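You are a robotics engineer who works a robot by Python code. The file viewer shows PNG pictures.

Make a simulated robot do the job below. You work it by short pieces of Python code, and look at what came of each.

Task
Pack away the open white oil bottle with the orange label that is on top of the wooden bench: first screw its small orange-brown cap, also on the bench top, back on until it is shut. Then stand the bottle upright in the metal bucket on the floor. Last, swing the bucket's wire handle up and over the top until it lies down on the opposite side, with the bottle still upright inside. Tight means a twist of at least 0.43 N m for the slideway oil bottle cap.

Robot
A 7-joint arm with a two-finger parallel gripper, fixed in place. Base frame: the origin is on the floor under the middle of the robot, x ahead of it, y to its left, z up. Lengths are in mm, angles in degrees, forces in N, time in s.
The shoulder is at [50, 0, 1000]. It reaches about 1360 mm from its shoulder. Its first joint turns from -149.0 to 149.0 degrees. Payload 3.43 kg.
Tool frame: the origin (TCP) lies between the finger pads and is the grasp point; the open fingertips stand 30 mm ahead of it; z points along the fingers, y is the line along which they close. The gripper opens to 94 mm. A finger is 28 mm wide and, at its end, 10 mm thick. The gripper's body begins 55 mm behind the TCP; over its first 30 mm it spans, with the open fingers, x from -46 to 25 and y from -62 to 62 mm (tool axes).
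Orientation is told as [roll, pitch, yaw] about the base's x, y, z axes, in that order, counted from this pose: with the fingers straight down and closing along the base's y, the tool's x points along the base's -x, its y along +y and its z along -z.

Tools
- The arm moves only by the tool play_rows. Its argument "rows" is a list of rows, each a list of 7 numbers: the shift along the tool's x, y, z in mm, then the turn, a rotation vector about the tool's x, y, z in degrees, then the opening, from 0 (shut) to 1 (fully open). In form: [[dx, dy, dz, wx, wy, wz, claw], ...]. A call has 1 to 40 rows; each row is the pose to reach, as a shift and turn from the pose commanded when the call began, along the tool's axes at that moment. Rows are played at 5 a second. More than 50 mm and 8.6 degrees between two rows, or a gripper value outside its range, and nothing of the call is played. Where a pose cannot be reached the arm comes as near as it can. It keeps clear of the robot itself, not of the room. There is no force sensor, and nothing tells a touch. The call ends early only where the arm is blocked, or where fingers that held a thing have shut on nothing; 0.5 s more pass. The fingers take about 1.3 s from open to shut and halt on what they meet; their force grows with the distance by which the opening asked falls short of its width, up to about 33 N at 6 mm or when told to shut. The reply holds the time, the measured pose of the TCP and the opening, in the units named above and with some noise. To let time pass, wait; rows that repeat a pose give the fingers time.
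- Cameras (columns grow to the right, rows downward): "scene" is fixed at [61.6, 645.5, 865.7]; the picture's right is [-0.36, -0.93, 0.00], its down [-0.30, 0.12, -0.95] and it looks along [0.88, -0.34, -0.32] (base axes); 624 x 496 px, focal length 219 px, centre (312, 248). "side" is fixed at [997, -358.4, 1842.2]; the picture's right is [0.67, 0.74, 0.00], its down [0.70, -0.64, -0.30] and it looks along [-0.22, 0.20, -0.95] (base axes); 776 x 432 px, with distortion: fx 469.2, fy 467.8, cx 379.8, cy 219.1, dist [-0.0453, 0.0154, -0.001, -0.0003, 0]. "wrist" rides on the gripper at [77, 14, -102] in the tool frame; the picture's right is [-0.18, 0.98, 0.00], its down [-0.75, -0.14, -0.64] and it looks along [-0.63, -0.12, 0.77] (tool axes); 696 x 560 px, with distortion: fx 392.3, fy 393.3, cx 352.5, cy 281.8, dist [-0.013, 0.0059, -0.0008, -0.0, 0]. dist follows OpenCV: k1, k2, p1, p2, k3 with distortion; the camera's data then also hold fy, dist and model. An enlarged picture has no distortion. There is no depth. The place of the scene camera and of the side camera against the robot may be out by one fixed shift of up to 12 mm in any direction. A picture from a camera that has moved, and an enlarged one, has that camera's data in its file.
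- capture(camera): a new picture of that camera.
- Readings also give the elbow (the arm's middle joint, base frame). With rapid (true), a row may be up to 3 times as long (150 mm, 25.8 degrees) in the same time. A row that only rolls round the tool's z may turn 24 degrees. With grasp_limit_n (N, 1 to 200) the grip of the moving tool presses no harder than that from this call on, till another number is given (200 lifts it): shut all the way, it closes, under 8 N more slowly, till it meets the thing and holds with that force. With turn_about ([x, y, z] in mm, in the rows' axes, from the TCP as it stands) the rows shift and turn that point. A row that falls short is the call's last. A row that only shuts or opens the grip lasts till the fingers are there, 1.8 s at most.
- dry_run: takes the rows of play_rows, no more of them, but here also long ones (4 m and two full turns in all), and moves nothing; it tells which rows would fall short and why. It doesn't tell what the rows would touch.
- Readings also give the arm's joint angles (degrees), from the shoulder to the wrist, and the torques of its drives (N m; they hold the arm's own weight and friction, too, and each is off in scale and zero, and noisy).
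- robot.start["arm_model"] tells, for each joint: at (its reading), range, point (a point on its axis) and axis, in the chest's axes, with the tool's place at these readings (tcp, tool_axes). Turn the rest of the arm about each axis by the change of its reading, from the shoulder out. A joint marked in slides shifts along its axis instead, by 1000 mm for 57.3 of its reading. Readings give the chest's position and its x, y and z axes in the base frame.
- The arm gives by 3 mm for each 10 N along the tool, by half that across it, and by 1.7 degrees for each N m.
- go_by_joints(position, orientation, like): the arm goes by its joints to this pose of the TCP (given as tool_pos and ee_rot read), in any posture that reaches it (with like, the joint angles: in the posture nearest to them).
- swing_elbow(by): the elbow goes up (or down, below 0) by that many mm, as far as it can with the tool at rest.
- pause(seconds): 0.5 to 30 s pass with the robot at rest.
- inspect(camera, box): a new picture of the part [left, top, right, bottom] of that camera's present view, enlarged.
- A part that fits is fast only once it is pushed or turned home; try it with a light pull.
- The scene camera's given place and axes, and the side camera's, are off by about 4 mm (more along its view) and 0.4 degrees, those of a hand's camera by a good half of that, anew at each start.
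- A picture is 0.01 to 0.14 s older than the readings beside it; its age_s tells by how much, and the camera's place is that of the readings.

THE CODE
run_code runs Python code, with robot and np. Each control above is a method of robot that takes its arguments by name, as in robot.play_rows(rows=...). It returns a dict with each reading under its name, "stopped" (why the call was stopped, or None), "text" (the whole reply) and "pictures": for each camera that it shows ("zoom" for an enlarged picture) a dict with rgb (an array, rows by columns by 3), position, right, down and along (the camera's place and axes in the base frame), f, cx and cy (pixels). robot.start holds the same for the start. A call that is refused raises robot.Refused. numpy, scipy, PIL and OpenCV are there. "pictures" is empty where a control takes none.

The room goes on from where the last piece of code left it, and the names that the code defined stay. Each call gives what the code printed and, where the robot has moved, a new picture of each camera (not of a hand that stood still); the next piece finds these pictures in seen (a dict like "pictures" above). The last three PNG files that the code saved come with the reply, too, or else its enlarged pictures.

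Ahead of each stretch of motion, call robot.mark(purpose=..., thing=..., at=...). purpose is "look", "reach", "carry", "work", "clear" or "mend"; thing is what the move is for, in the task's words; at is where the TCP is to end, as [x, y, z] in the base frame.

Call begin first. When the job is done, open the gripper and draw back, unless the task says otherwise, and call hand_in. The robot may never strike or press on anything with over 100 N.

Request:
begin()

```text
The code runs in /workdir/runs/start0.
clock: 0.0
tool_pos: [968.5, 171.1, 1137.7]
ee_rot: [-0.1, 0.0, 0.1]
width: 93.9
joint angles: [-10.6, 109.9, 14.1, 14.1, 0.0, -109.9, 10.6]
joint torques: [-2.23, 32.71, 14.56, 8.65, 0.14, -0.13, -0.1]
elbow: [873.2, 155.8, 1304.3]
chest position: [0.0, -0.5, 999.3]
chest axes: [[1.0, 0.0, 0.0], [0.0, 1.0, 0.0], [0.0, 0.0, 1.0]]
at 0 s; pictures: scene, wrist, side
```

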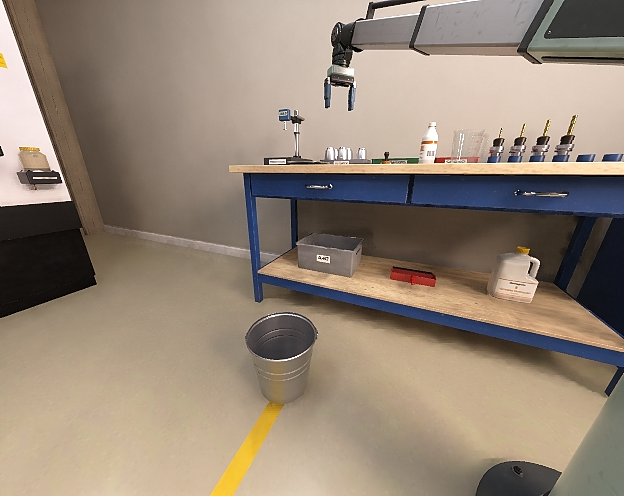

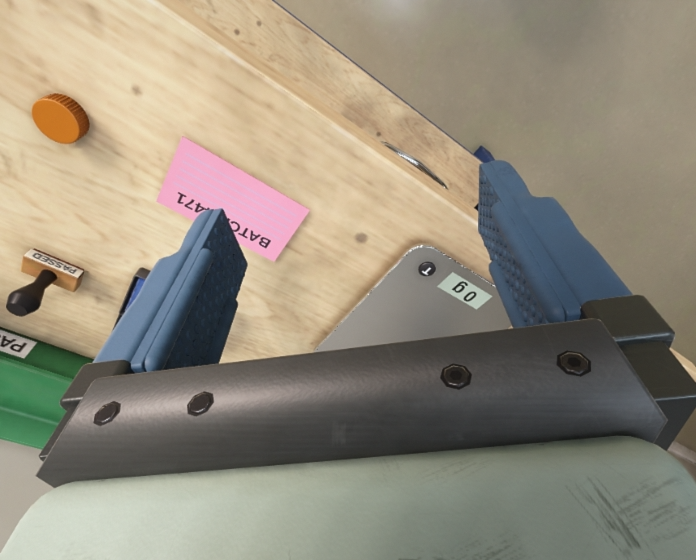

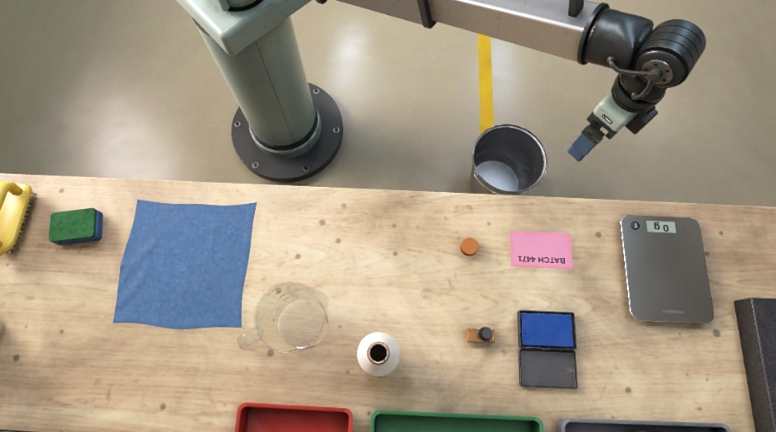

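```python
import json
s=robot.start
for k,v in s.items():
    if k=='pictures':
        for c,p in v.items():
            print(c,{a:(b if a!='rgb' else b.shape) for a,b in p.items()})
    else: print(k,v)
from PIL import Image
r=robot.inspect(camera='scene',box=[390,105,480,175]); z1=r['pictures']['zoom']
r=robot.inspect(camera='scene',box=[225,300,345,415]); z2=r['pictures']['zoom']
r=robot.inspect(camera='side',box=[455,110,565,205]); z3=r['pictures']['zoom']
print({a:(b if a!='rgb' else b.shape) for a,b in z3.items()})
```

```text
stopped None
text clock: 0.0
tool_pos: [968.5, 171.1, 1137.7]
ee_rot: [-0.1, 0.0, 0.1]
width: 93.9
joint angles: [-10.6, 109.9, 14.1, 14.1, 0.0, -109.9, 10.6]
joint torques: [-2.23, 32.71, 14.56, 8.65, 0.14, -0.13, -0.1]
elbow: [873.2, 155.8, 1304.3]
chest position: [0.0, -0.5, 999.3]
chest axes: [[1.0, 0.0, 0.0], [0.0, 1.0, 0.0], [0.0, 0.0, 1.0]]
clock 0.0
tool_pos [968.5, 171.1, 1137.7]
ee_rot [-0.1, 0.0, 0.1]
width 93.9
joint angles [-10.6, 109.9, 14.1, 14.1, 0.0, -109.9, 10.6]
joint torques [-2.23, 32.71, 14.56, 8.65, 0.14, -0.13, -0.1]
elbow [873.2, 155.8, 1304.3]
chest position [0.0, -0.5, 999.3]
chest axes [[1.0, 0.0, 0.0], [0.0, 1.0, 0.0], [0.0, 0.0, 1.0]]
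scene {'position': array([ 61.6, 645.5, 865.7]), 'right': array([-0.3637, -0.9315,  0.    ]), 'down': array([-0.3013,  0.1177, -0.9462]), 'along': array([ 0.8814, -0.3441, -0.3235]), 'f': 219.3, 'cx': 312.0, 'cy': 248.0, 'age_s': 0.124, 'rgb': (496, 624, 3)}
wrist {'position': array([ 890.8,  185. , 1237.7]), 'right': array([0.1852, 0.9827, 0.0012]), 'down': array([ 0.7524, -0.1426,  0.6431]), 'along': array([ 0.6322, -0.1182, -0.7658]), 'f': 392.3, 'cx': 352.5, 'cy': 281.8, 'fy': 393.3, 'dist': array([-0.013 ,  0.0059, -0.0008, -0.    ,  0.    ]), 'model': 'radial', 'age_s': 0.107, 'rgb': (560, 696, 3)}
side {'position': array([ 997. , -358.4, 1842.2]), 'right': array([0.6735, 0.7392, 0.    ]), 'down': array([ 0.7046, -0.6419, -0.3025]), 'along': array([-0.2236,  0.2037, -0.9531]), 'f': 469.2, 'cx': 379.8, 'cy': 219.1, 'fy': 467.8, 'dist': array([-0.0453,  0.0154, -0.001 , -0.0003,  0.    ]), 'model': 'radial', 'age_s': 0.115, 'rgb': (432, 776, 3)}
arm_model {'at': [-10.57, 109.86, 14.09, 14.09, 0.0, -109.86, 10.57], 'range': [[-147.0, 147.0], [38.0, 138.0], [0.0, 19.0], [0.0, 19.0], [-164.0, 164.0], [-115.0, 115.0], [-172.0, 172.0]], 'point': [[50.0, 0.0, -130.0], [50.0, 0.0, 0.0], [628.8, 108.0, 212.6], [874.7, 153.9, 303.0], [874.7, 153.9, 303.0], [967.2, 171.2, 337.0], [967.2, 171.2, 272.0]], 'axis': [[0.0, 0.0, -1.0], [0.1835, -0.983, 0.0], [0.9246, 0.1726, 0.3397], [0.9246, 0.1726, 0.3397], [0.9246, 0.1726, 0.3397], [0.1835, -0.983, 0.0], [0.0, 0.0, -1.0]], 'slides': [False, False, True, True, False, False, False], 'tcp': [967.2, 171.2, 137.0], 'tool_axes': [[-1.0, 0.0, 0.0], [0.0, 1.0, 0.0], [0.0, 0.0, -1.0]]}
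{'position': array([ 997. , -358.4, 1842.2]), 'right': array([0.6735, 0.7392, 0.    ]), 'down': array([ 0.7046, -0.6419, -0.3025]), 'along': array([-0.2236,  0.2037, -0.9531]), 'f': 2128.2, 'cx': -206.5, 'cy': 500.2, 'age_s': 0.115, 'rgb': (436, 776, 3)}
at 0 s; pictures: 002_zoom.png, 003_zoom.png, 004_zoom.png
```

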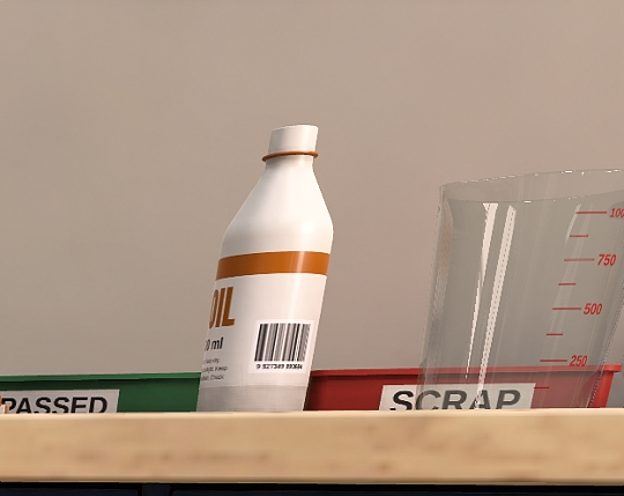

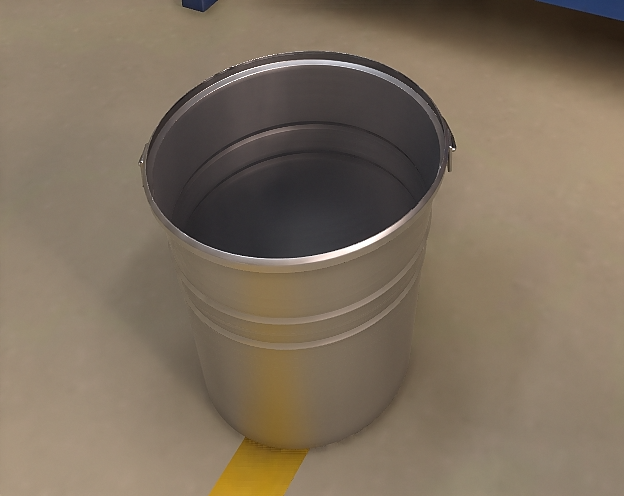

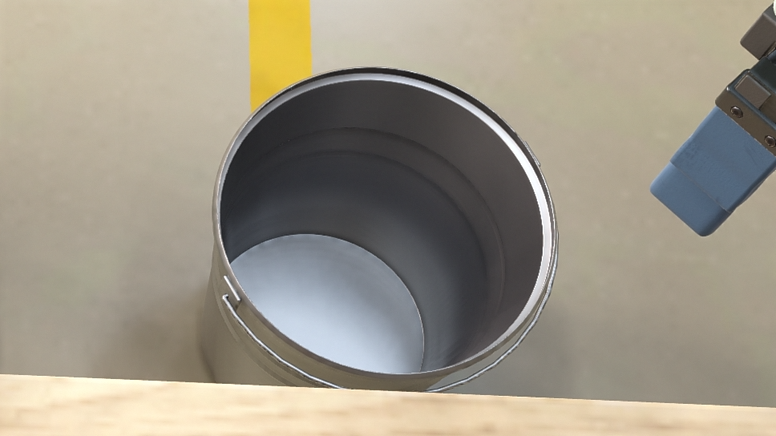

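```python
import cv2
from scipy.spatial.transform import Rotation as Rot
from scipy.optimize import least_squares
def ray(p,u,v):
    fy=p.get('fy',p['f'])
    if 'dist' in p and p['dist'] is not None:
        K=np.array([[p['f'],0,p['cx']],[0,fy,p['cy']],[0,0,1.]])
        x,y=cv2.undistortPoints(np.array([[[u,v]]],float),K,np.array(p['dist'],float))[0,0]
    else:
        x=(u-p['cx'])/p['f'];y=(v-p['cy'])/fy
    d=np.array(p['along'])+x*np.array(p['right'])+y*np.array(p['down'])
    return np.array(p['position'],float),d/np.linalg.norm(d)
def proj(p,P):
    P=np.atleast_2d(P)-np.array(p['position'])
    z=P@np.array(p['along']);x=P@np.array(p['right'])/z;y=P@np.array(p['down'])/z
    if 'dist' in p and p['dist'] is not None:
        k1,k2,p1,p2,k3=p['dist'];r2=x*x+y*y;c=1+k1*r2+k2*r2*r2+k3*r2**3
        x,y=x*c+2*p1*x*y+p2*(r2+2*x*x),y*c+p1*(r2+2*y*y)+2*p2*x*y
    return np.stack([p['cx']+p['f']*x,p['cy']+p.get('fy',p['f'])*y],1)
def onz(p,u,v,z):
    o,d=ray(p,u,v);return o+d*(z-o[2])/d[2]
def tri(*rs):
    A=np.zeros((3,3));b=np.zeros(3)
    for o,d in rs:
        M=np.eye(3)-np.outer(d,d);A+=M;b+=M@o
    X=np.linalg.solve(A,b)
    return X,[np.linalg.norm(np.cross(X-o,d)) for o,d in rs]
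np.set_printoptions(precision=2,suppress=True,linewidth=160)
P0=s['pictures']
z4=robot.inspect(camera='side',box=[335,322,425,385])['pictures']['zoom']
z5=robot.inspect(camera='side',box=[425,215,515,278])['pictures']['zoom']
z6=robot.inspect(camera='wrist',box=[5,75,115,165])['pictures']['zoom']
print('cap',tri(ray(P0['side'],469,246),ray(P0['wrist'],57,120)))
print('neck',tri(ray(P0['side'],378.5,353),ray(z1,295,127)))
print('card',tri(ray(P0['side'],511,231),ray(P0['wrist'],184,137)), tri(ray(P0['side'],570,233),ray(P0['wrist'],310,209)), tri(ray(P0['side'],573,269),ray(P0['wrist'],274,262)))
```

```text
cap (array([945.96, -64.99, 916.89]), [np.float64(1.1099420971627925), np.float64(1.1099420971629625)])
neck (array([ 980.13, -346.7 , 1099.71]), [np.float64(0.7470582974937369), np.float64(0.7470582974936856)])
card (array([980.87,  24.93, 909.06]), [np.float64(0.10213492991270892), np.float64(0.10213492991278145)]) (array([1066.67,  112.02,  910.22]), [np.float64(0.9240849946881019), np.float64(0.9240849946876649)]) (array([1121.09,   58.79,  909.23]), [np.float64(1.0189179271834194), np.float64(1.018917927183308)])
at 0 s; pictures: 005_zoom.png, 006_zoom.png, 007_zoom.png
```

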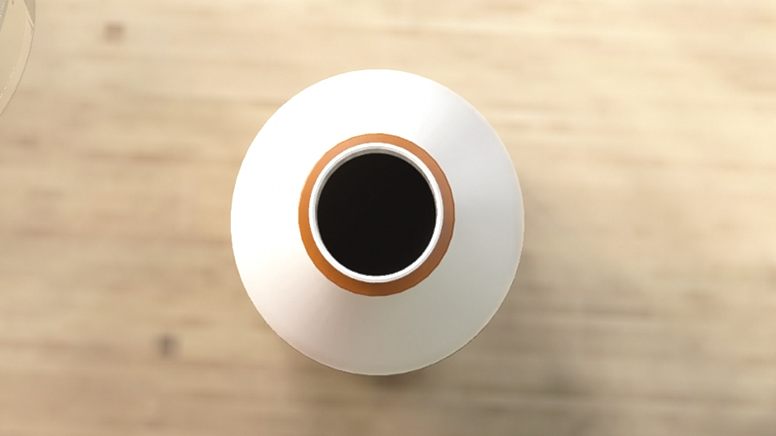

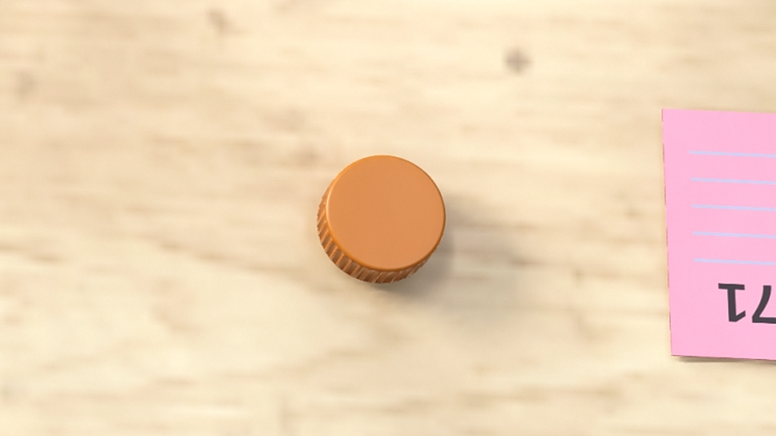

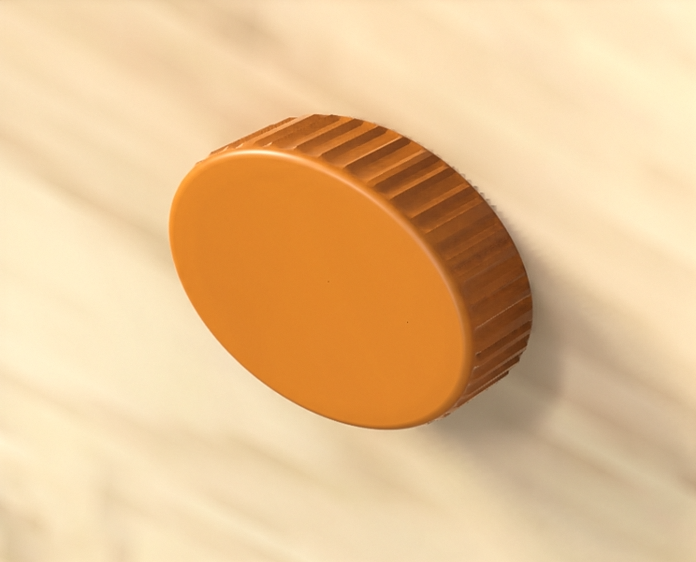

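```python
g1=robot.inspect(camera='side',box=[555,85,675,170])['pictures']['zoom']
g2=robot.inspect(camera='scene',box=[305,55,380,115])['pictures']['zoom']
r=robot.capture(camera='wrist'); print(r.keys()); print(r['text'])
T=np.array([967.6,171.2,137+1000.])
tips=[T+np.array([dx,dy,-30]) for dy in(-57,-47,47,57) for dx in(-14,14)]
print(proj(g1,tips));print(proj(g2,tips))
g3=robot.inspect(camera='scene',box=[412,115,448,145])['pictures']['zoom']
```

```text
dict_keys(['stopped', 'text', 'taken', 'pictures'])
taken
[[126.02 359.33]
 [188.53 414.58]
 [145.1  341.54]
 [207.6  396.51]
 [319.91 178.58]
 [382.29 231.03]
 [338.04 161.69]
 [400.39 213.88]]
[[406.87 456.58]
 [377.35 470.57]
 [389.19 454.57]
 [360.03 468.66]
 [215.98 434.87]
 [190.61 450.04]
 [196.78 432.69]
 [171.85 447.98]]
at 0 s; pictures: 008_zoom.png, 009_zoom.png, 011_zoom.png
```

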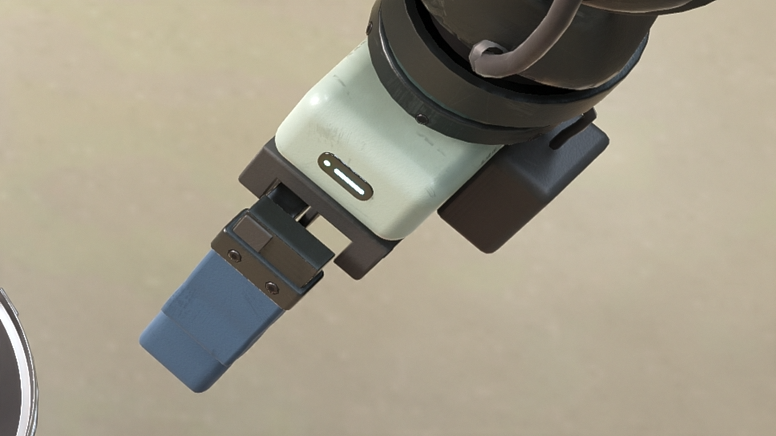

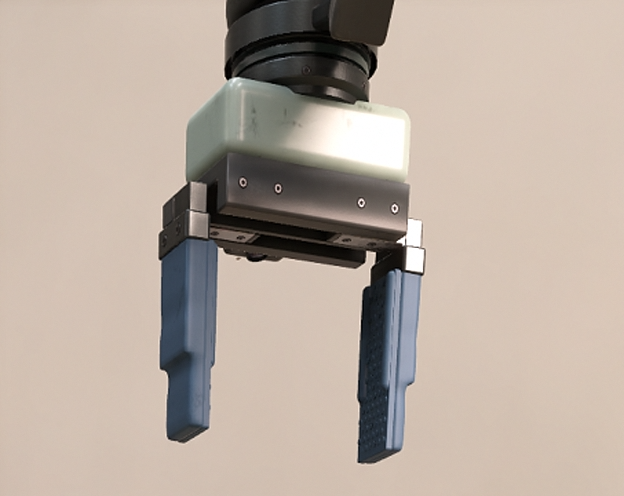

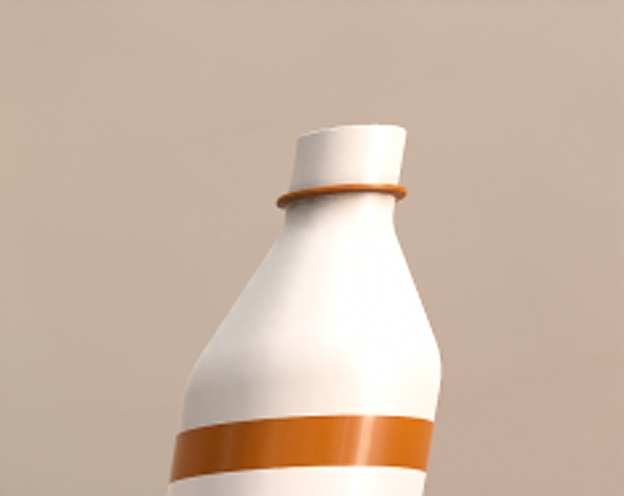

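```python
def fitc(pts):
    pts=np.array(pts)[:,:2];A=np.c_[2*pts,np.ones(len(pts))];b=(pts**2).sum(1)
    x=np.linalg.lstsq(A,b,rcond=None)[0];r=np.sqrt(x[2]+x[0]**2+x[1]**2)
    return x[:2],r,np.std(np.linalg.norm(pts-x[:2],axis=1))
def circ(p,px,z): return fitc([onz(p,u,v,z) for u,v in px])
def sh(p,d):
    q=dict(p);q['position']=np.array(p['position'])+d;return q
# offsets
for g,obs,pt in [(g1,(168,368.5),T+[0,-57,-30]),(g2,(387.5,456.5),T+[0,-57,-30])]:
    o,d=ray(g,*obs);e=(pt-o)-d*((pt-o)@d);print('offset',e,d)
capw=[(169,230),(180,183),(215,155),(260,148),(320,161),(380,196),(430,247),(462,300),(474,350),(462,395),(425,423),(385,429),(320,415),(260,380),(205,320),(178,270)]
caps=[(385,155),(445,213),(387,271),(326,213),(343,172),(428,172),(429,253),(344,254)]
for z in (910,915,920,925,930):
    print(z,circ(z6,capw,z),circ(z5,caps,z))
for z in (1090,1100):
    print('neck',z,circ(z4,[(376,142),(443,212),(376,282),(309,212)],z),'ring',circ(z4,[(376,133),(455,214),(377,296),(298,214)],z-16),'body',circ(z4,[(377,69),(524,222),(377,375),(231,222)],z-65))
# heights by scene camera
for uv in [(352,127),(342,196),(338,226),(314,380),(305,424)]:
    o,d=ray(g3,*uv);t=((np.array([980,-346.7])-o[:2])@d[:2])/(d[:2]@d[:2]);print(uv,o+t*d)
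# bench edge
for uv in [(5,174),(300,186),(500,194),(770,206)]: print('edge',onz(P0['side'],*uv,905))
print('bucket',tri(ray(z2,296,162),ray(z3,384,226)))
print('ears',tri(ray(z2,452,150),ray(z3,226,297)),tri(ray(z2,140,162),ray(z3,538,162)))
print('jug',onz(P0['side'],291,316,1060))
```

```text
offset [ 1.82 -5.6  -3.74] [-0.04  0.55 -0.84]
offset [-0.57 -2.38 -3.03] [ 0.84 -0.49  0.23]
910 (array([949.6 , -71.87]), np.float64(17.82023022879828), np.float64(0.11604826498318911)) (array([945.38, -61.5 ]), np.float64(17.8041288604374), np.float64(0.33334538685188153))
915 (array([948.7 , -67.95]), np.float64(17.548331690046254), np.float64(0.11427761705853574)) (array([945.66, -63.09]), np.float64(17.70863364019773), np.float64(0.3315574369116894))
920 (array([947.81, -64.03]), np.float64(17.276433151323808), np.float64(0.11250696913387886)) (array([945.93, -64.68]), np.float64(17.61313841996506), np.float64(0.3297694869715545))
925 (array([946.91, -60.11]), np.float64(17.00453461259669), np.float64(0.11073632120922532)) (array([946.21, -66.27]), np.float64(17.517643199707376), np.float64(0.32798153703133365))
930 (array([946.01, -56.19]), np.float64(16.732636073872037), np.float64(0.1089656732845732)) (array([946.49, -67.87]), np.float64(17.422147979470008), np.float64(0.3261935870911698))
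neck 1090 (array([ 979.85, -345.99]), np.float64(15.217008860205807), np.float64(0.03520669087146874)) ring (array([ 979.95, -345.99]), np.float64(18.145196986018867), np.float64(0.01708664376034882)) body (array([ 980.07, -345.97]), np.float64(36.09602501487394), np.float64(0.06150966551456996))
neck 1100 (array([ 980.07, -346.16]), np.float64(15.014708822175946), np.float64(0.03473864127201776)) ring (array([ 980.17, -346.16]), np.float64(17.908992911732284), np.float64(0.016864219342719172)) body (array([ 980.27, -346.12]), np.float64(35.65432133137365), np.float64(0.06075697748824393))
(352, 127) [ 979.74 -346.94 1100.2 ]
(342, 196) [ 979.57 -347.1  1081.39]
(338, 226) [ 979.42 -347.23 1073.14]
(314, 380) [ 979.38 -347.27 1030.23]
(305, 424) [ 979.81 -346.87 1017.8 ]
edge [ 141.33 -701.02  905.  ]
edge [ 606.52 -234.39  905.  ]
edge [908.58  69.94 905.  ]
edge [1325.87  487.41  905.  ]
bucket (array([773.37, 500.82, 242.24]), [np.float64(1.054694464377796), np.float64(1.0546944643777993)])
ears (array([731.16, 359.79, 244.84]), [np.float64(0.624189893236854), np.float64(0.624189893237003)]) (array([820.5 , 635.65, 246.59]), [np.float64(0.770130648371123), np.float64(0.770130648371237)])
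jug [ 839.2  -412.47 1060.  ]
at 0 s; pictures: none, as the robot has not moved
```

```python
ps=[robot.capture(camera='wrist')['pictures']['wrist'] for i in range(6)]
for p in ps: print(p['position'],np.round(p['along']*1000,1),np.round(p['right']*1000,1))
capb=[(533,310),(522,262),(480,197),(420,148),(335,115)]
for z in (895,898,901,904): print(z,[round(float(np.linalg.norm(onz(z6,u,v,z)[:2]-[947.81,-64.03])),1) for u,v in capb])
f1=robot.inspect(camera='wrist',box=[160,190,280,290])['pictures']['zoom']
f2=robot.inspect(camera='wrist',box=[445,145,565,245])['pictures']['zoom']
print(f1['position'],f1['f'],f1['cx'],f1['cy'])
tips=[T+np.array([dx,dy,-30]) for dy in(-57,-47,47,57) for dx in(-14,14)]
print(proj(f1,tips[:4]));print(proj(f2,tips[4:]))
```

```text
[ 890.8  185.  1237.7] [ 632.2 -118.2 -765.8] [185.2 982.7   1.2]
[ 890.8  185.  1237.7] [ 632.2 -118.2 -765.8] [185.2 982.7   1.2]
[ 890.8  185.  1237.7] [ 632.2 -118.2 -765.8] [185.2 982.7   1.2]
[ 890.8  185.  1237.7] [ 632.2 -118.2 -765.8] [185.2 982.7   1.2]
[ 890.8  185.  1237.7] [ 632.2 -118.2 -765.8] [185.2 982.7   1.2]
[ 890.8  185.  1237.7] [ 632.2 -118.2 -765.8] [185.2 982.7   1.2]
895 [13.8, 11.2, 9.6, 11.1, 15.8]
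898 [14.5, 12.8, 11.8, 12.6, 15.9]
901 [15.5, 14.5, 13.9, 14.3, 16.3]
904 [16.8, 16.4, 16.1, 16.1, 17.0]
[ 890.8  185.  1237.7] 2203.2 1093.7 515.1
[[229.71 117.97]
 [390.8  440.19]
 [370.07  93.4 ]
 [517.23 420.58]]
[[204.19  94.73]
 [196.16 474.28]
 [371.07  65.52]
 [343.6  451.41]]
at 0 s; pictures: 018_zoom.png, 019_zoom.png
```

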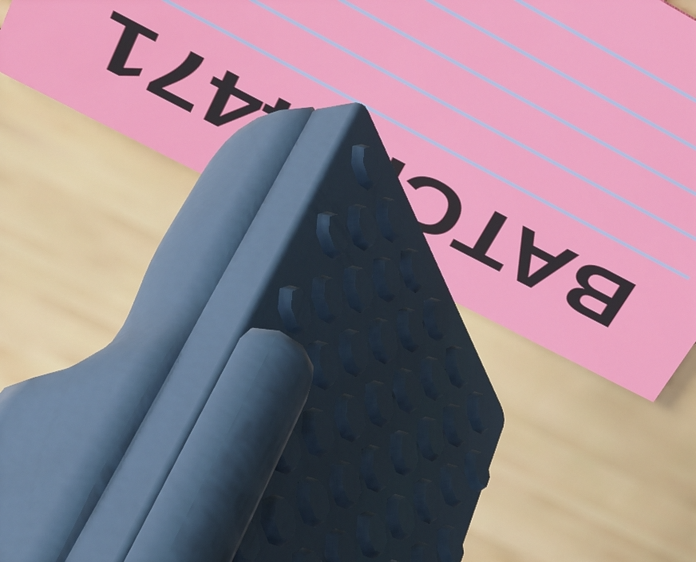

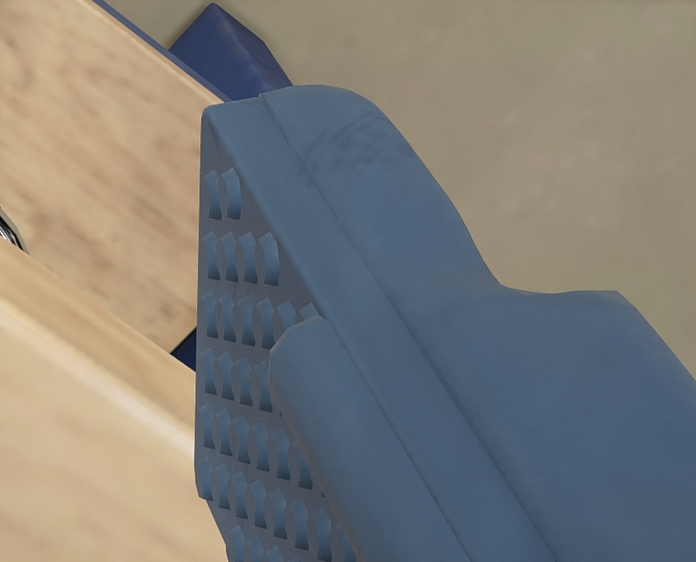

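```python
from scipy.spatial.transform import Slerp
from scipy.interpolate import CubicSpline, PchipInterpolator
D=np.diag([-1.,1,-1])
def RR(yaw=0,pitch=0,roll=0): return Rot.from_euler('xyz',[roll,pitch,yaw],degrees=True).as_matrix()@D
class C: pass
C.p=np.array([967.2,171.2,1137.0]);C.R=RR(0);C.g=1.0
def mkrows(poses):
    return [[*map(float,C.R.T@(np.array(p)-C.p)),*map(float,Rot.from_matrix(C.R.T@R).as_rotvec(degrees=True)),float(np.clip(g,0,1))] for p,R,g in poses]
LOG=[]
def show(r):
    print('t',r.get('clock'),'stopped',r['stopped'],'pos',r['tool_pos'],'rot',r['ee_rot'],'w',r['width'],'\n  q',r['joint angles'],'tau',r['joint torques'])
    print('  cmd',C.p,Rot.from_matrix(C.R@D).as_euler('xyz',degrees=True))
def play(poses,**k):
    r=robot.play_rows(rows=mkrows(poses),**k)
    C.p,C.R,C.g=np.array(poses[-1][0],float),poses[-1][1],poses[-1][2]
    LOG.append((C.p.copy(),C.R.copy(),r));show(r)
    if r['stopped']: print(r['text'])
    return r
def dry(poses):
    r=robot.dry_run(rows=mkrows(poses));print(r['text']);return r
def bez(pts,t):
    pts=[np.array(p,float) for p in pts]
    while len(pts)>1: pts=[a*(1-t)+b*t for a,b in zip(pts,pts[1:])]
    return pts[0]
def timed(fn,v=40,w=8,ramp=3,nmin=2):
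    # fn(t)->(p,R,g); rows at even cost with eased ends
    ts=np.linspace(0,1,401);ps=[fn(t) for t in ts]
    c=[0]
    for a,b in zip(ps,ps[1:]):
        c.append(c[-1]+max(np.linalg.norm(a[0]-b[0])/v,np.degrees(Rot.from_matrix(a[1].T@b[1]).magnitude())/w,1e-9))
    n=nmin
    while True:
        sp=np.array([min(1,(i+1)/(ramp+1),(n-i)/(ramp+1)) for i in range(n)])
        if sp.sum()>=c[-1]:break
        n+=1
    s_=np.cumsum(sp)/sp.sum()*c[-1]
    return [fn(float(np.interp(x,c,ts))) for x in s_]
def path(ctrl,R1=None,g1=None,start=None,rspan=(0,1),gspan=(0,1),**k):
    p0,R0,g0=start or (C.p,C.R,C.g)
    R1=R0 if R1 is None else R1; g1=g0 if g1 is None else g1
    rv=Rot.from_matrix(R0.T@R1).as_rotvec()
    def fn(t):
        a=np.clip((t-rspan[0])/(rspan[1]-rspan[0]),0,1);b=np.clip((t-gspan[0])/(gspan[1]-gspan[0]),0,1)
        return bez([p0]+list(ctrl),t),R0@Rot.from_rotvec(rv*a).as_matrix(),g0+(g1-g0)*b
    return timed(fn,**k)
ps=path([[955,20,1100],[947,-68,1050],[947,-68,980]],RR(70),0.62)
print(len(ps));dry(ps+[(np.array([980,-348,1150.]),RR(149),0.62)])
robot.mark(purpose='reach',thing='orange-brown cap',at=[947,-68,935])
r=play(ps)
```

```text
13
every row is in reach
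t 3.0 stopped None pos [947.8, -69.2, 978.6] rot [0.2, 0.1, 70.2] w 57.7 
  q [4.4, 101.3, 12.0, 12.0, 0.0, -101.6, -74.5] tau [-2.89, 32.24, 9.41, 4.93, 0.17, -0.12, -0.05]
  cmd [947. -68. 980.] [ 0.  0. 70.]
at 3 s; pictures: scene, wrist, side
```

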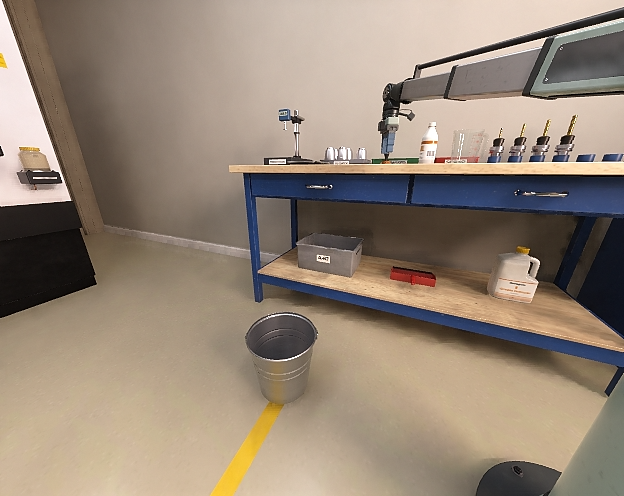

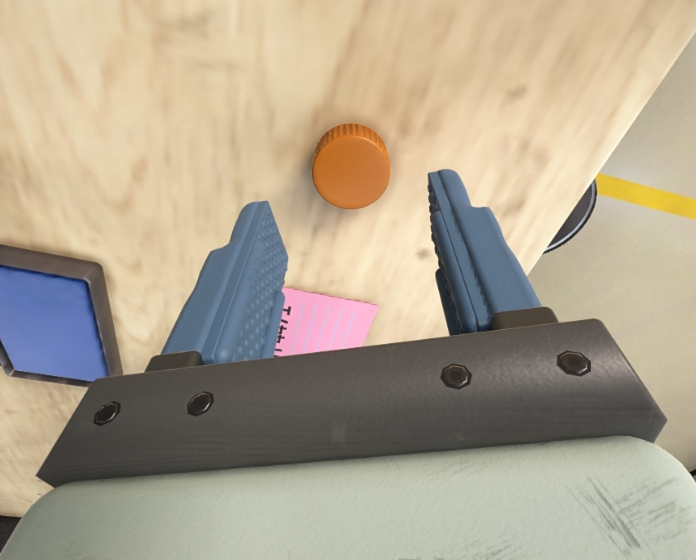

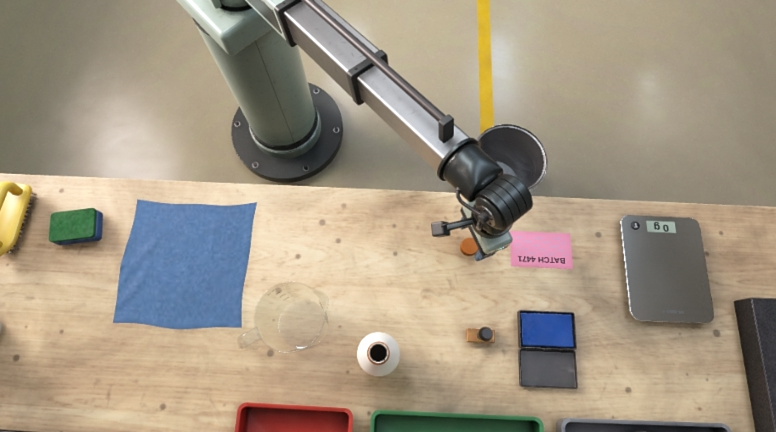

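```python
P1=dict(seen)
c1=robot.inspect(camera='wrist',box=[290,115,415,215])['pictures']['zoom']
c2=robot.inspect(camera='scene',box=[360,125,420,175])['pictures']['zoom']
print(c1['position'],c1['f'])
```

```text
[ 909.3 -135.2 1081.9] 2179.9
at 3 s; pictures: 023_zoom.png, 024_zoom.png
```

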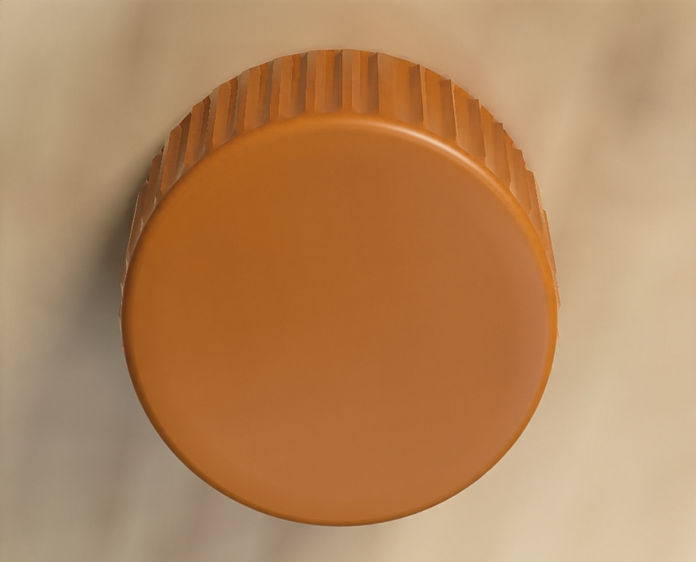

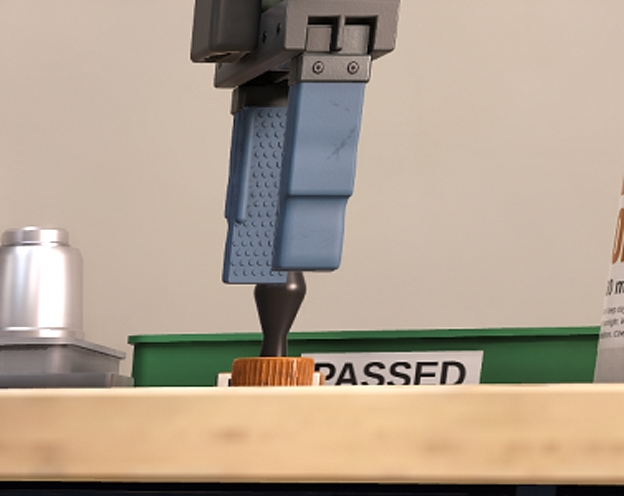

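```python
cw=[(122,335),(135,255),(180,178),(250,130),(340,111),(420,124),(490,168),(540,240),(557,325),(535,410),(480,474),(410,514),(335,526),(260,513),(190,470),(140,400)]
for z in (912,915,918,921):
    print(z,circ(c1,cw,z),circ(z6,capw,z))
cb=[(345,49),(420,64),(270,62),(480,102),(205,98)]
c,rad,_=circ(c1,cw,917)
for z in (898,900,902,904): print(z,rad,[round(float(np.linalg.norm(onz(c1,u,v,z)[:2]-c)),1) for u,v in cb])
def atxy(p,uv,xy):
    o,d=ray(p,*uv);t=((np.array(xy)-o[:2])@d[:2])/(d[:2]@d[:2]);return o+t*d
print('cap top scene',atxy(c2,(273,357),[947-14,-68+11]))
yv=C.R[:,1]
print('near tip',atxy(c2,(303,268),(C.p+yv*38)[:2]),C.p+yv*38,'far tip',atxy(c2,(254,283),(C.p-yv*29)[:2]),C.p-yv*29)
o,d=ray(c2,273,386);n=np.array([1,-1,0])/2**.5
t=((np.array([908.58,69.94,905])-o)@n)/(d@n);print('edge',o+t*d)
```

```text
912 (array([948.76, -68.01]), np.float64(18.029765673076565), np.float64(0.1247640948738346)) (array([949.24, -70.3 ]), np.float64(17.71147081330177), np.float64(0.115340005813338))
915 (array([948.06, -69.19]), np.float64(17.71140606732194), np.float64(0.12256107966122719)) (array([948.7 , -67.95]), np.float64(17.548331690046254), np.float64(0.11427761705853574))
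918 (array([947.36, -70.38]), np.float64(17.39304646154741), np.float64(0.12035806444863294)) (array([948.17, -65.59]), np.float64(17.385192566804655), np.float64(0.11321522830375227))
921 (array([946.67, -71.57]), np.float64(17.074686855804963), np.float64(0.11815504923603976)) (array([947.63, -63.24]), np.float64(17.222053443599982), np.float64(0.1121528395489461))
898 17.499166330168283 [16.0, 16.2, 16.0, 16.6, 16.4]
900 17.499166330168283 [16.6, 16.8, 16.6, 17.0, 16.8]
902 17.499166330168283 [17.3, 17.4, 17.2, 17.4, 17.3]
904 17.499166330168283 [17.9, 17.9, 17.8, 17.8, 17.7]
cap top scene [934.24 -55.45 917.23]
near tip [914.56 -51.   952.93] [911.29 -55.   980.  ] far tip [976.97 -74.46 951.97] [974.25 -77.92 980.  ]
edge [849.65  11.01 901.08]
at 3 s; pictures: none, as the robot has not moved
```

```python
robot.mark(purpose='reach',thing='orange-brown cap',at=[947.7,-68.7,932])
ps=path([[947.7,-68.7,932]],None,0.5,v=16,ramp=2)
ps.append((ps[-1][0],ps[-1][1],0.0))
r=play(ps)
c3=robot.inspect(camera='wrist',box=[265,135,440,275])['pictures']['zoom']
c4=robot.inspect(camera='scene',box=[365,140,405,172])['pictures']['zoom']
```

```text
t 5.6 stopped None pos [947.8, -69.1, 932.8] rot [-0.2, 0.1, 70.2] w 34.3 
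  q [4.4, 98.4, 11.7, 11.7, -0.2, -98.2, -74.6] tau [-2.51, 31.77, 7.49, 2.95, 0.1, -0.1, -0.05]
  cmd [947.7 -68.7 932. ] [ 0.  0. 70.]
at 6 s; pictures: scene, wrist, side, 026_zoom.png, 027_zoom.png
```

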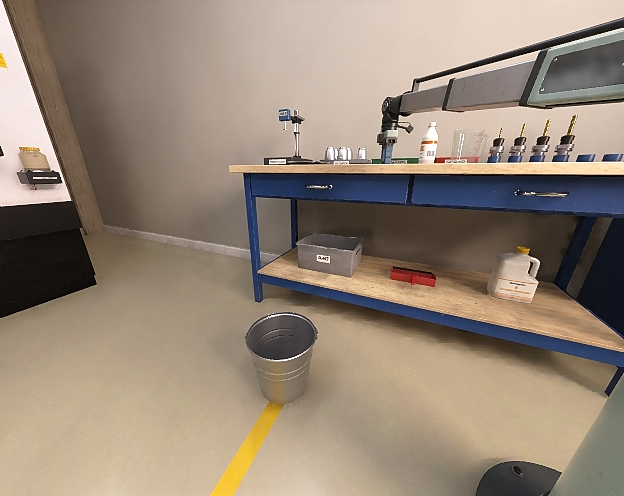

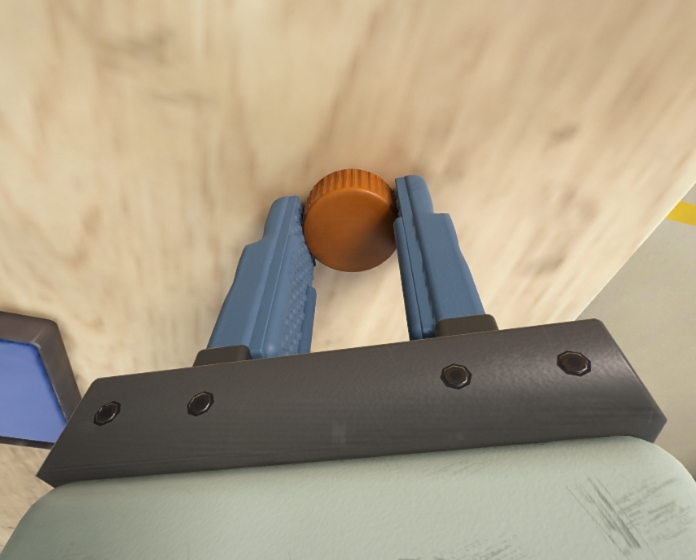

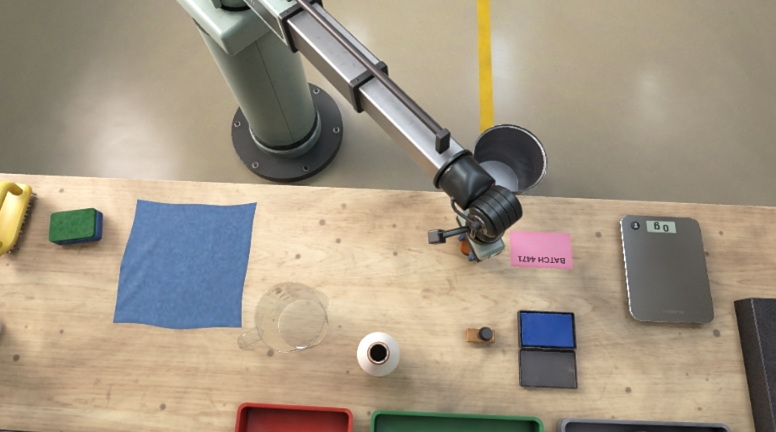

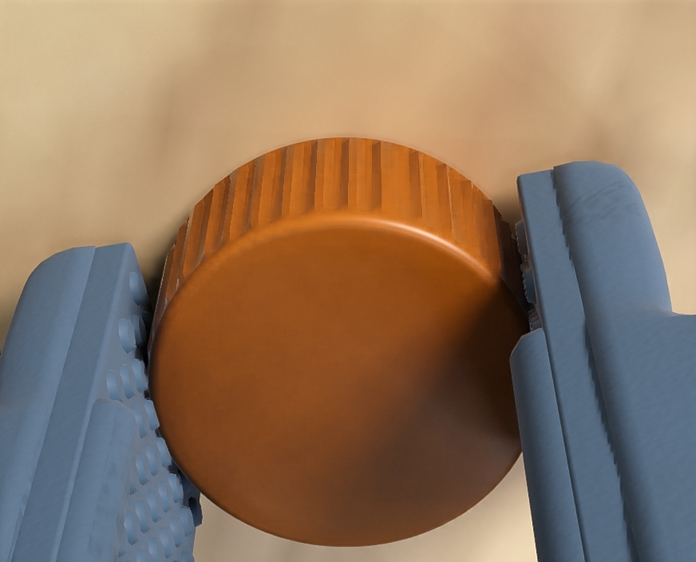

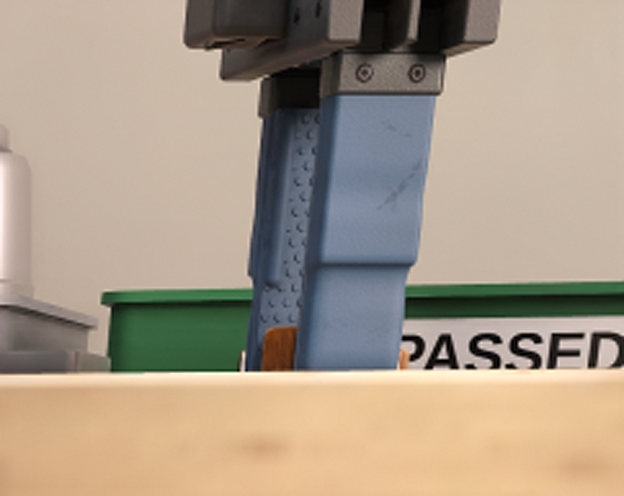

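```python
robot.mark(purpose='carry',thing='orange-brown cap',at=[982,-350.5,1125])
ps=path([[947.7,-68.7,1080],[955,-130,1215],[982,-350.5,1200],[982,-350.5,1155]],RR(148.5),0.0)
print(len(ps));dry(ps)
for p in ps: print(p[0])
r=play(ps)
n1=robot.inspect(camera='wrist',box=[255,110,450,266])['pictures']['zoom']
n2=robot.inspect(camera='scene',box=[410,100,460,140])['pictures']['zoom']
```

```text
15
every row is in reach
[947.71 -68.81 941.94]
[947.82 -69.7  961.81]
[948.21 -72.96 991.45]
[ 949.24  -81.53 1030.24]
[ 950.96  -95.8  1067.28]
[ 953.46 -116.37 1101.17]
[ 956.7  -143.13 1130.32]
[ 960.6  -175.16 1153.47]
[ 964.96 -211.01 1169.99]
[ 969.63 -249.24 1179.71]
[ 974.43 -288.58 1182.29]
[ 978.88 -325.01 1176.65]
[ 981.14 -343.51 1167.44]
[ 981.9  -349.68 1159.44]
[ 982.  -350.5 1155. ]
t 9.1 stopped None pos [981.5, -350.3, 1155.6] rot [0.1, -0.1, 148.6] w 34.3 
  q [20.6, 109.7, 16.0, 16.0, -0.1, -109.8, -169.2] tau [-2.31, 35.04, 14.21, 7.97, 0.16, -0.11, 0.02]
  cmd [ 982.  -350.5 1155. ] [  0.    0.  148.5]
at 9 s; pictures: scene, wrist, side, 031_zoom.png, 032_zoom.png
```

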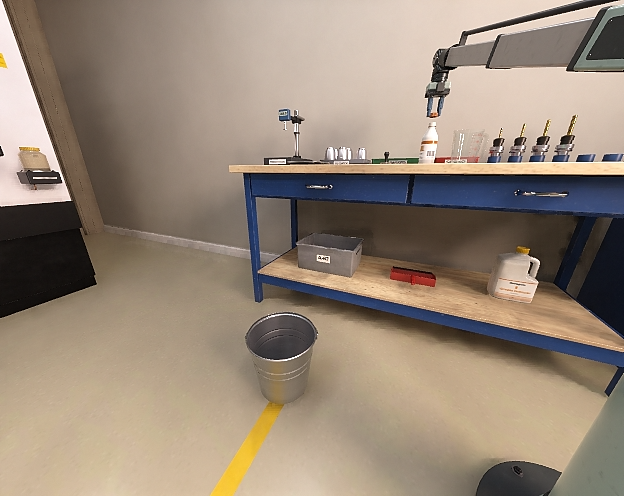

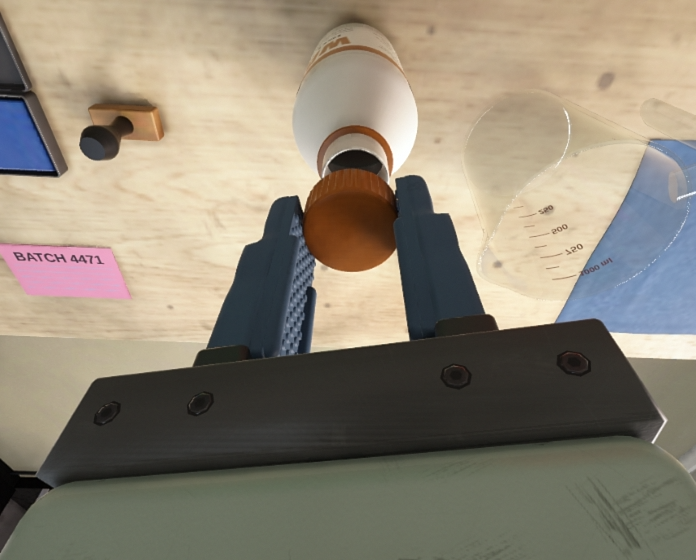

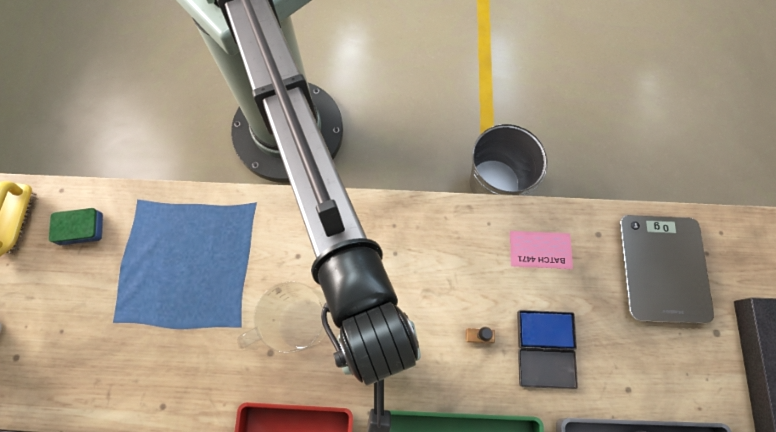

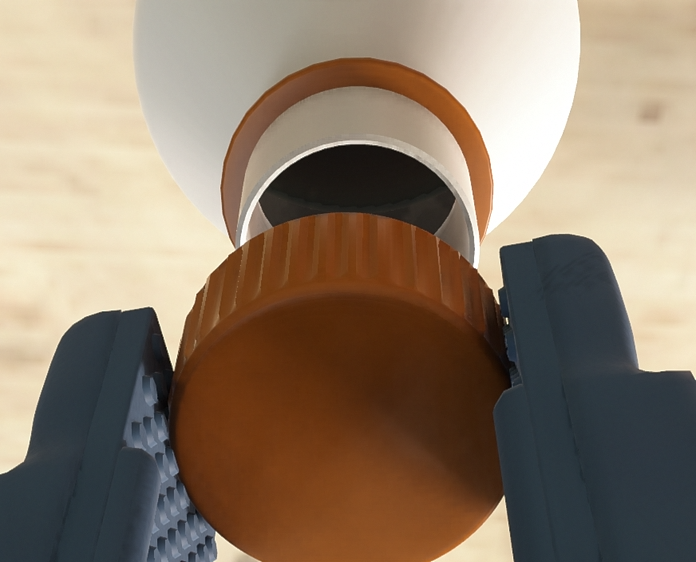

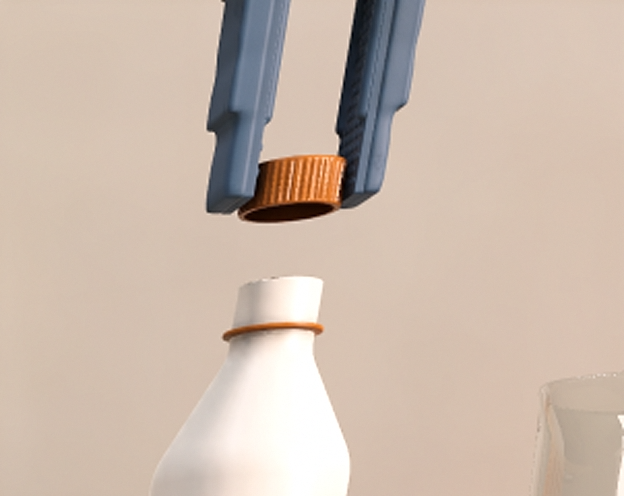

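```python
P2=dict(seen)
xy=[982,-350.5]
for nm,uv in [('cap bottom',(289,211.5)),('neck top',(281.5,282.5)),('ring',(273.5,331.5))]: print(nm,atxy(n2,uv,xy))
print('cap top near',atxy(n2,(300,155),np.array(xy)-17.5*np.array([.68,-.73])),'cap bot near',atxy(n2,(291,202),np.array(xy)-17.5*np.array([.68,-.73])),'neck near',atxy(n2,(283,276.5),np.array(xy)-15*np.array([.68,-.73])))
nk=[(236,245),(242,213),(262,180),(300,151),(355,139),(405,149),(450,181),(472,218),(480,262)]
for z in (1094,1097,1100): print('neck',z,circ(n1,nk,z))
rg=[(221,195),(227,150),(250,108),(295,72),(360,57),(420,72),(465,110),(487,155),(493,200),(487,232),(229,235)]
for z in (1075,1078,1081): print('ring',z,circ(n1,rg,z))
ct=[(148,385),(163,312),(205,260),(270,222),(345,210),(420,223),(480,258),(522,312),(500,484),(430,532),(340,547),(260,531),(200,490),(163,440)]
c3b=dict(c3)
for k in ('position','right','down','along'): c3b[k]=n1[k]
for z in (1135,1137.5,1140): print('cap top',z,circ(c3b,ct,z))
cbt=[(338,212),(290,220),(245,243),(210,278),(390,218),(440,240),(480,275)]
for z in (1120,1122.5,1125): print('cap bot',z,circ(n1,cbt,z))
print(n1['position'],C.p+C.R@[77,14,-102])
```

```text
cap bottom [ 983.19 -349.4  1124.22]
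neck top [ 982.24 -350.28 1099.39]
ring [ 982.32 -350.2  1082.13]
cap top near [ 970.78 -337.09 1139.98] cap bot near [ 971.2  -336.71 1124.11] neck near [ 971.94 -339.42 1098.87]
neck 1094 (array([ 980.6 , -351.52]), np.float64(15.291500168732176), np.float64(0.12661247407405832))
neck 1097 (array([ 981.69, -352.47]), np.float64(15.009542574963808), np.float64(0.12427788635295783))
neck 1100 (array([ 982.78, -353.42]), np.float64(14.727584981153518), np.float64(0.1219432986319222))
ring 1075 (array([ 980.43, -351.61]), np.float64(18.48251075293703), np.float64(0.10974540858836142))
ring 1078 (array([ 981.41, -352.46]), np.float64(18.177350971659795), np.float64(0.10793343156159882))
ring 1081 (array([ 982.39, -353.31]), np.float64(17.872191190388584), np.float64(0.10612145453474342))
cap top 1135 (array([ 981.22, -350.19]), np.float64(18.202264475148148), np.float64(0.14915911086045372))
cap top 1137.5 (array([ 982.43, -351.28]), np.float64(17.828347785040542), np.float64(0.14609503709585586))
cap top 1140 (array([ 983.63, -352.36]), np.float64(17.454431094915225), np.float64(0.14303096333125415))
cap bot 1120 (array([ 981.49, -350.46]), np.float64(17.831973354772067), np.float64(0.05432334352970077))
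cap bot 1122.5 (array([ 982.56, -351.42]), np.float64(17.505858260491447), np.float64(0.05332986614264625))
cap bot 1125 (array([ 983.62, -352.38]), np.float64(17.179743166208688), np.float64(0.05233638875550557))
[1039.7 -403.1 1256.7] [1040.34 -402.67 1257.  ]
at 9 s; pictures: none, as the robot has not moved
```

```python
robot.mark(purpose='carry',thing='orange-brown cap',at=[981.6,-352,1117])
ps=path([[981.6,-352,1145],[981.6,-352,1135],[981.6,-352,1117]],None,0.0,v=8,ramp=2)
print(len(ps))
r=play(ps)
n3=robot.inspect(camera='wrist',box=[255,110,450,266])['pictures']['zoom']
n4=robot.inspect(camera='scene',box=[410,100,460,140])['pictures']['zoom']
```

```text
7
t 10.9 stopped None pos [981.4, -350.6, 1120.3] rot [0.0, 0.1, 148.5] w 34.3 
  q [20.7, 107.9, 15.6, 15.6, 0.0, -107.8, -169.1] tau [-2.83, 26.52, 10.78, 4.74, 0.29, -0.01, -0.08]
  cmd [ 981.6 -352.  1117. ] [  0.    0.  148.5]
at 11 s; pictures: scene, wrist, side, 035_zoom.png, 036_zoom.png
```

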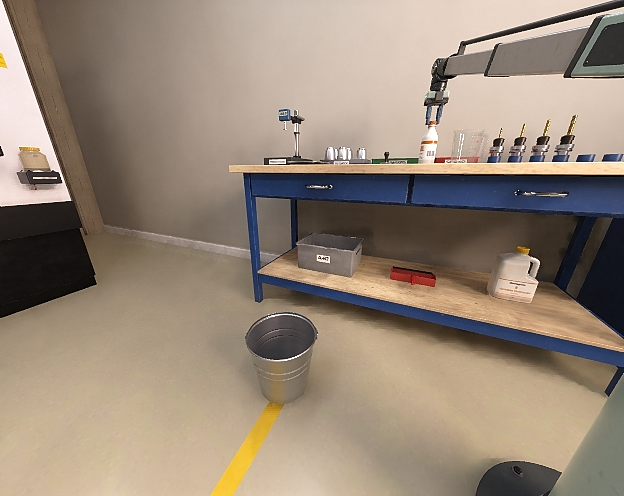

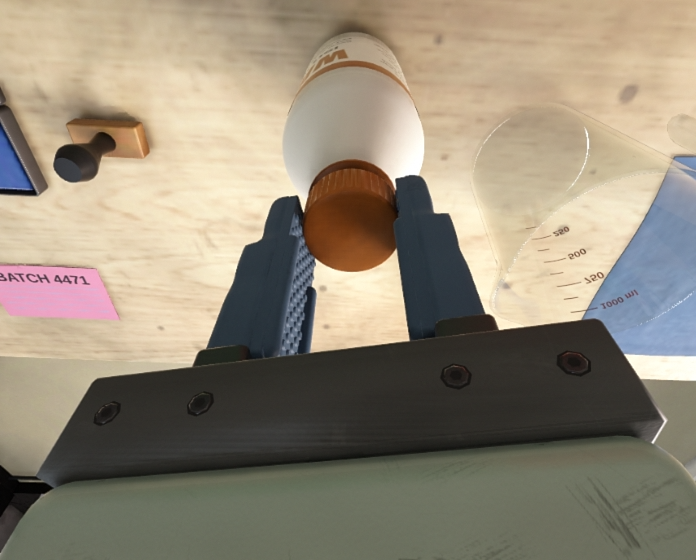

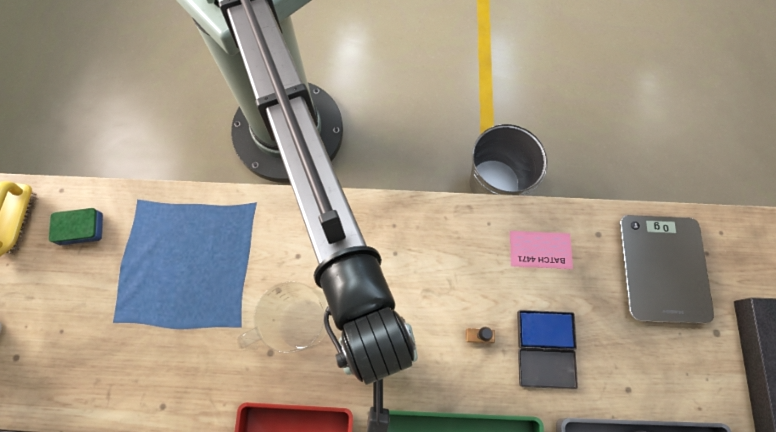

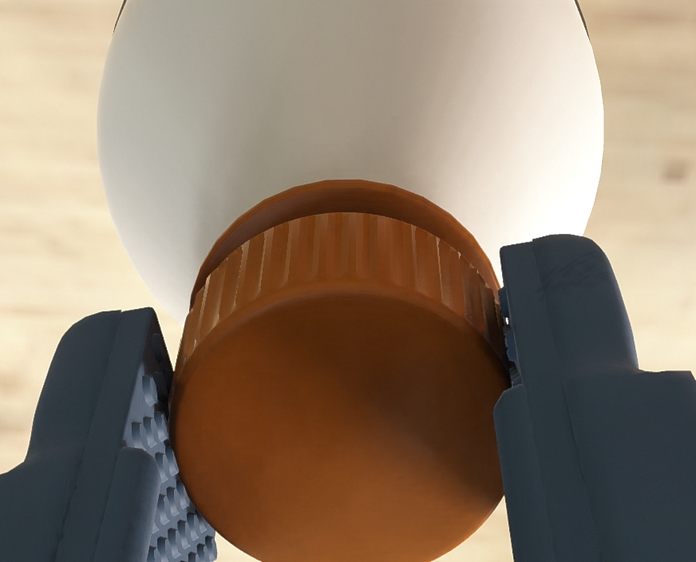

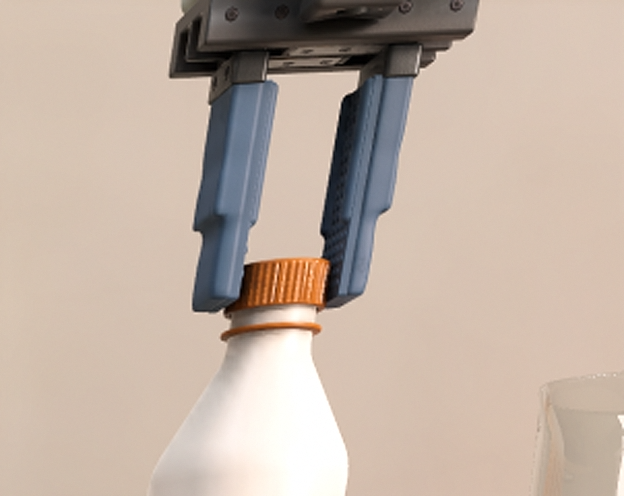

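```python
L0=robot.inspect(camera='scene',box=[400,115,465,167])['pictures']['zoom']
robot.mark(purpose='work',thing='orange-brown cap',at=[981.6,-351.5,1116])
def screw(y0,y1,p1,step,ramp=2):
    n=2
    while True:
        sp=np.array([min(1,(i+1)/(ramp+1),(n-i)/(ramp+1)) for i in range(n)])
        if sp.sum()*step>=abs(y1-y0):break
        n+=1
    s_=np.cumsum(sp)/sp.sum()
    return [(C.p+(np.array(p1)-C.p)*a,RR(y0+(y1-y0)*a),C.g) for a in s_]
try:
    r=play(screw(148.5,-81.5,[981.6,-351.5,1111.5],14))
except robot.Refused as e:
    print('refused',e)
    r=play(screw(148.5,-81.5,[981.6,-351.5,1111.5],8.4))
L1=robot.inspect(camera='scene',box=[400,115,465,167])['pictures']['zoom']
n5=robot.inspect(camera='wrist',box=[255,110,450,266])['pictures']['zoom']
Image.fromarray(np.hstack([L0['rgb'],L1['rgb']])).save('a.png');Image.fromarray(n5['rgb']).save('b.png')
```

```text
t 15.1 stopped None pos [982.3, -350.8, 1119.4] rot [0.3, -0.3, -81.4] w 34.3 
  q [20.7, 107.7, 15.6, 15.6, -0.1, -107.3, 60.7] tau [-4.9, 19.99, 7.77, 1.52, 0.64, -0.49, 0.01]
  cmd [ 981.6 -351.5 1111.5] [  0.    0.  -81.5]
at 15 s; pictures: scene, wrist, side, a.png, b.png
```

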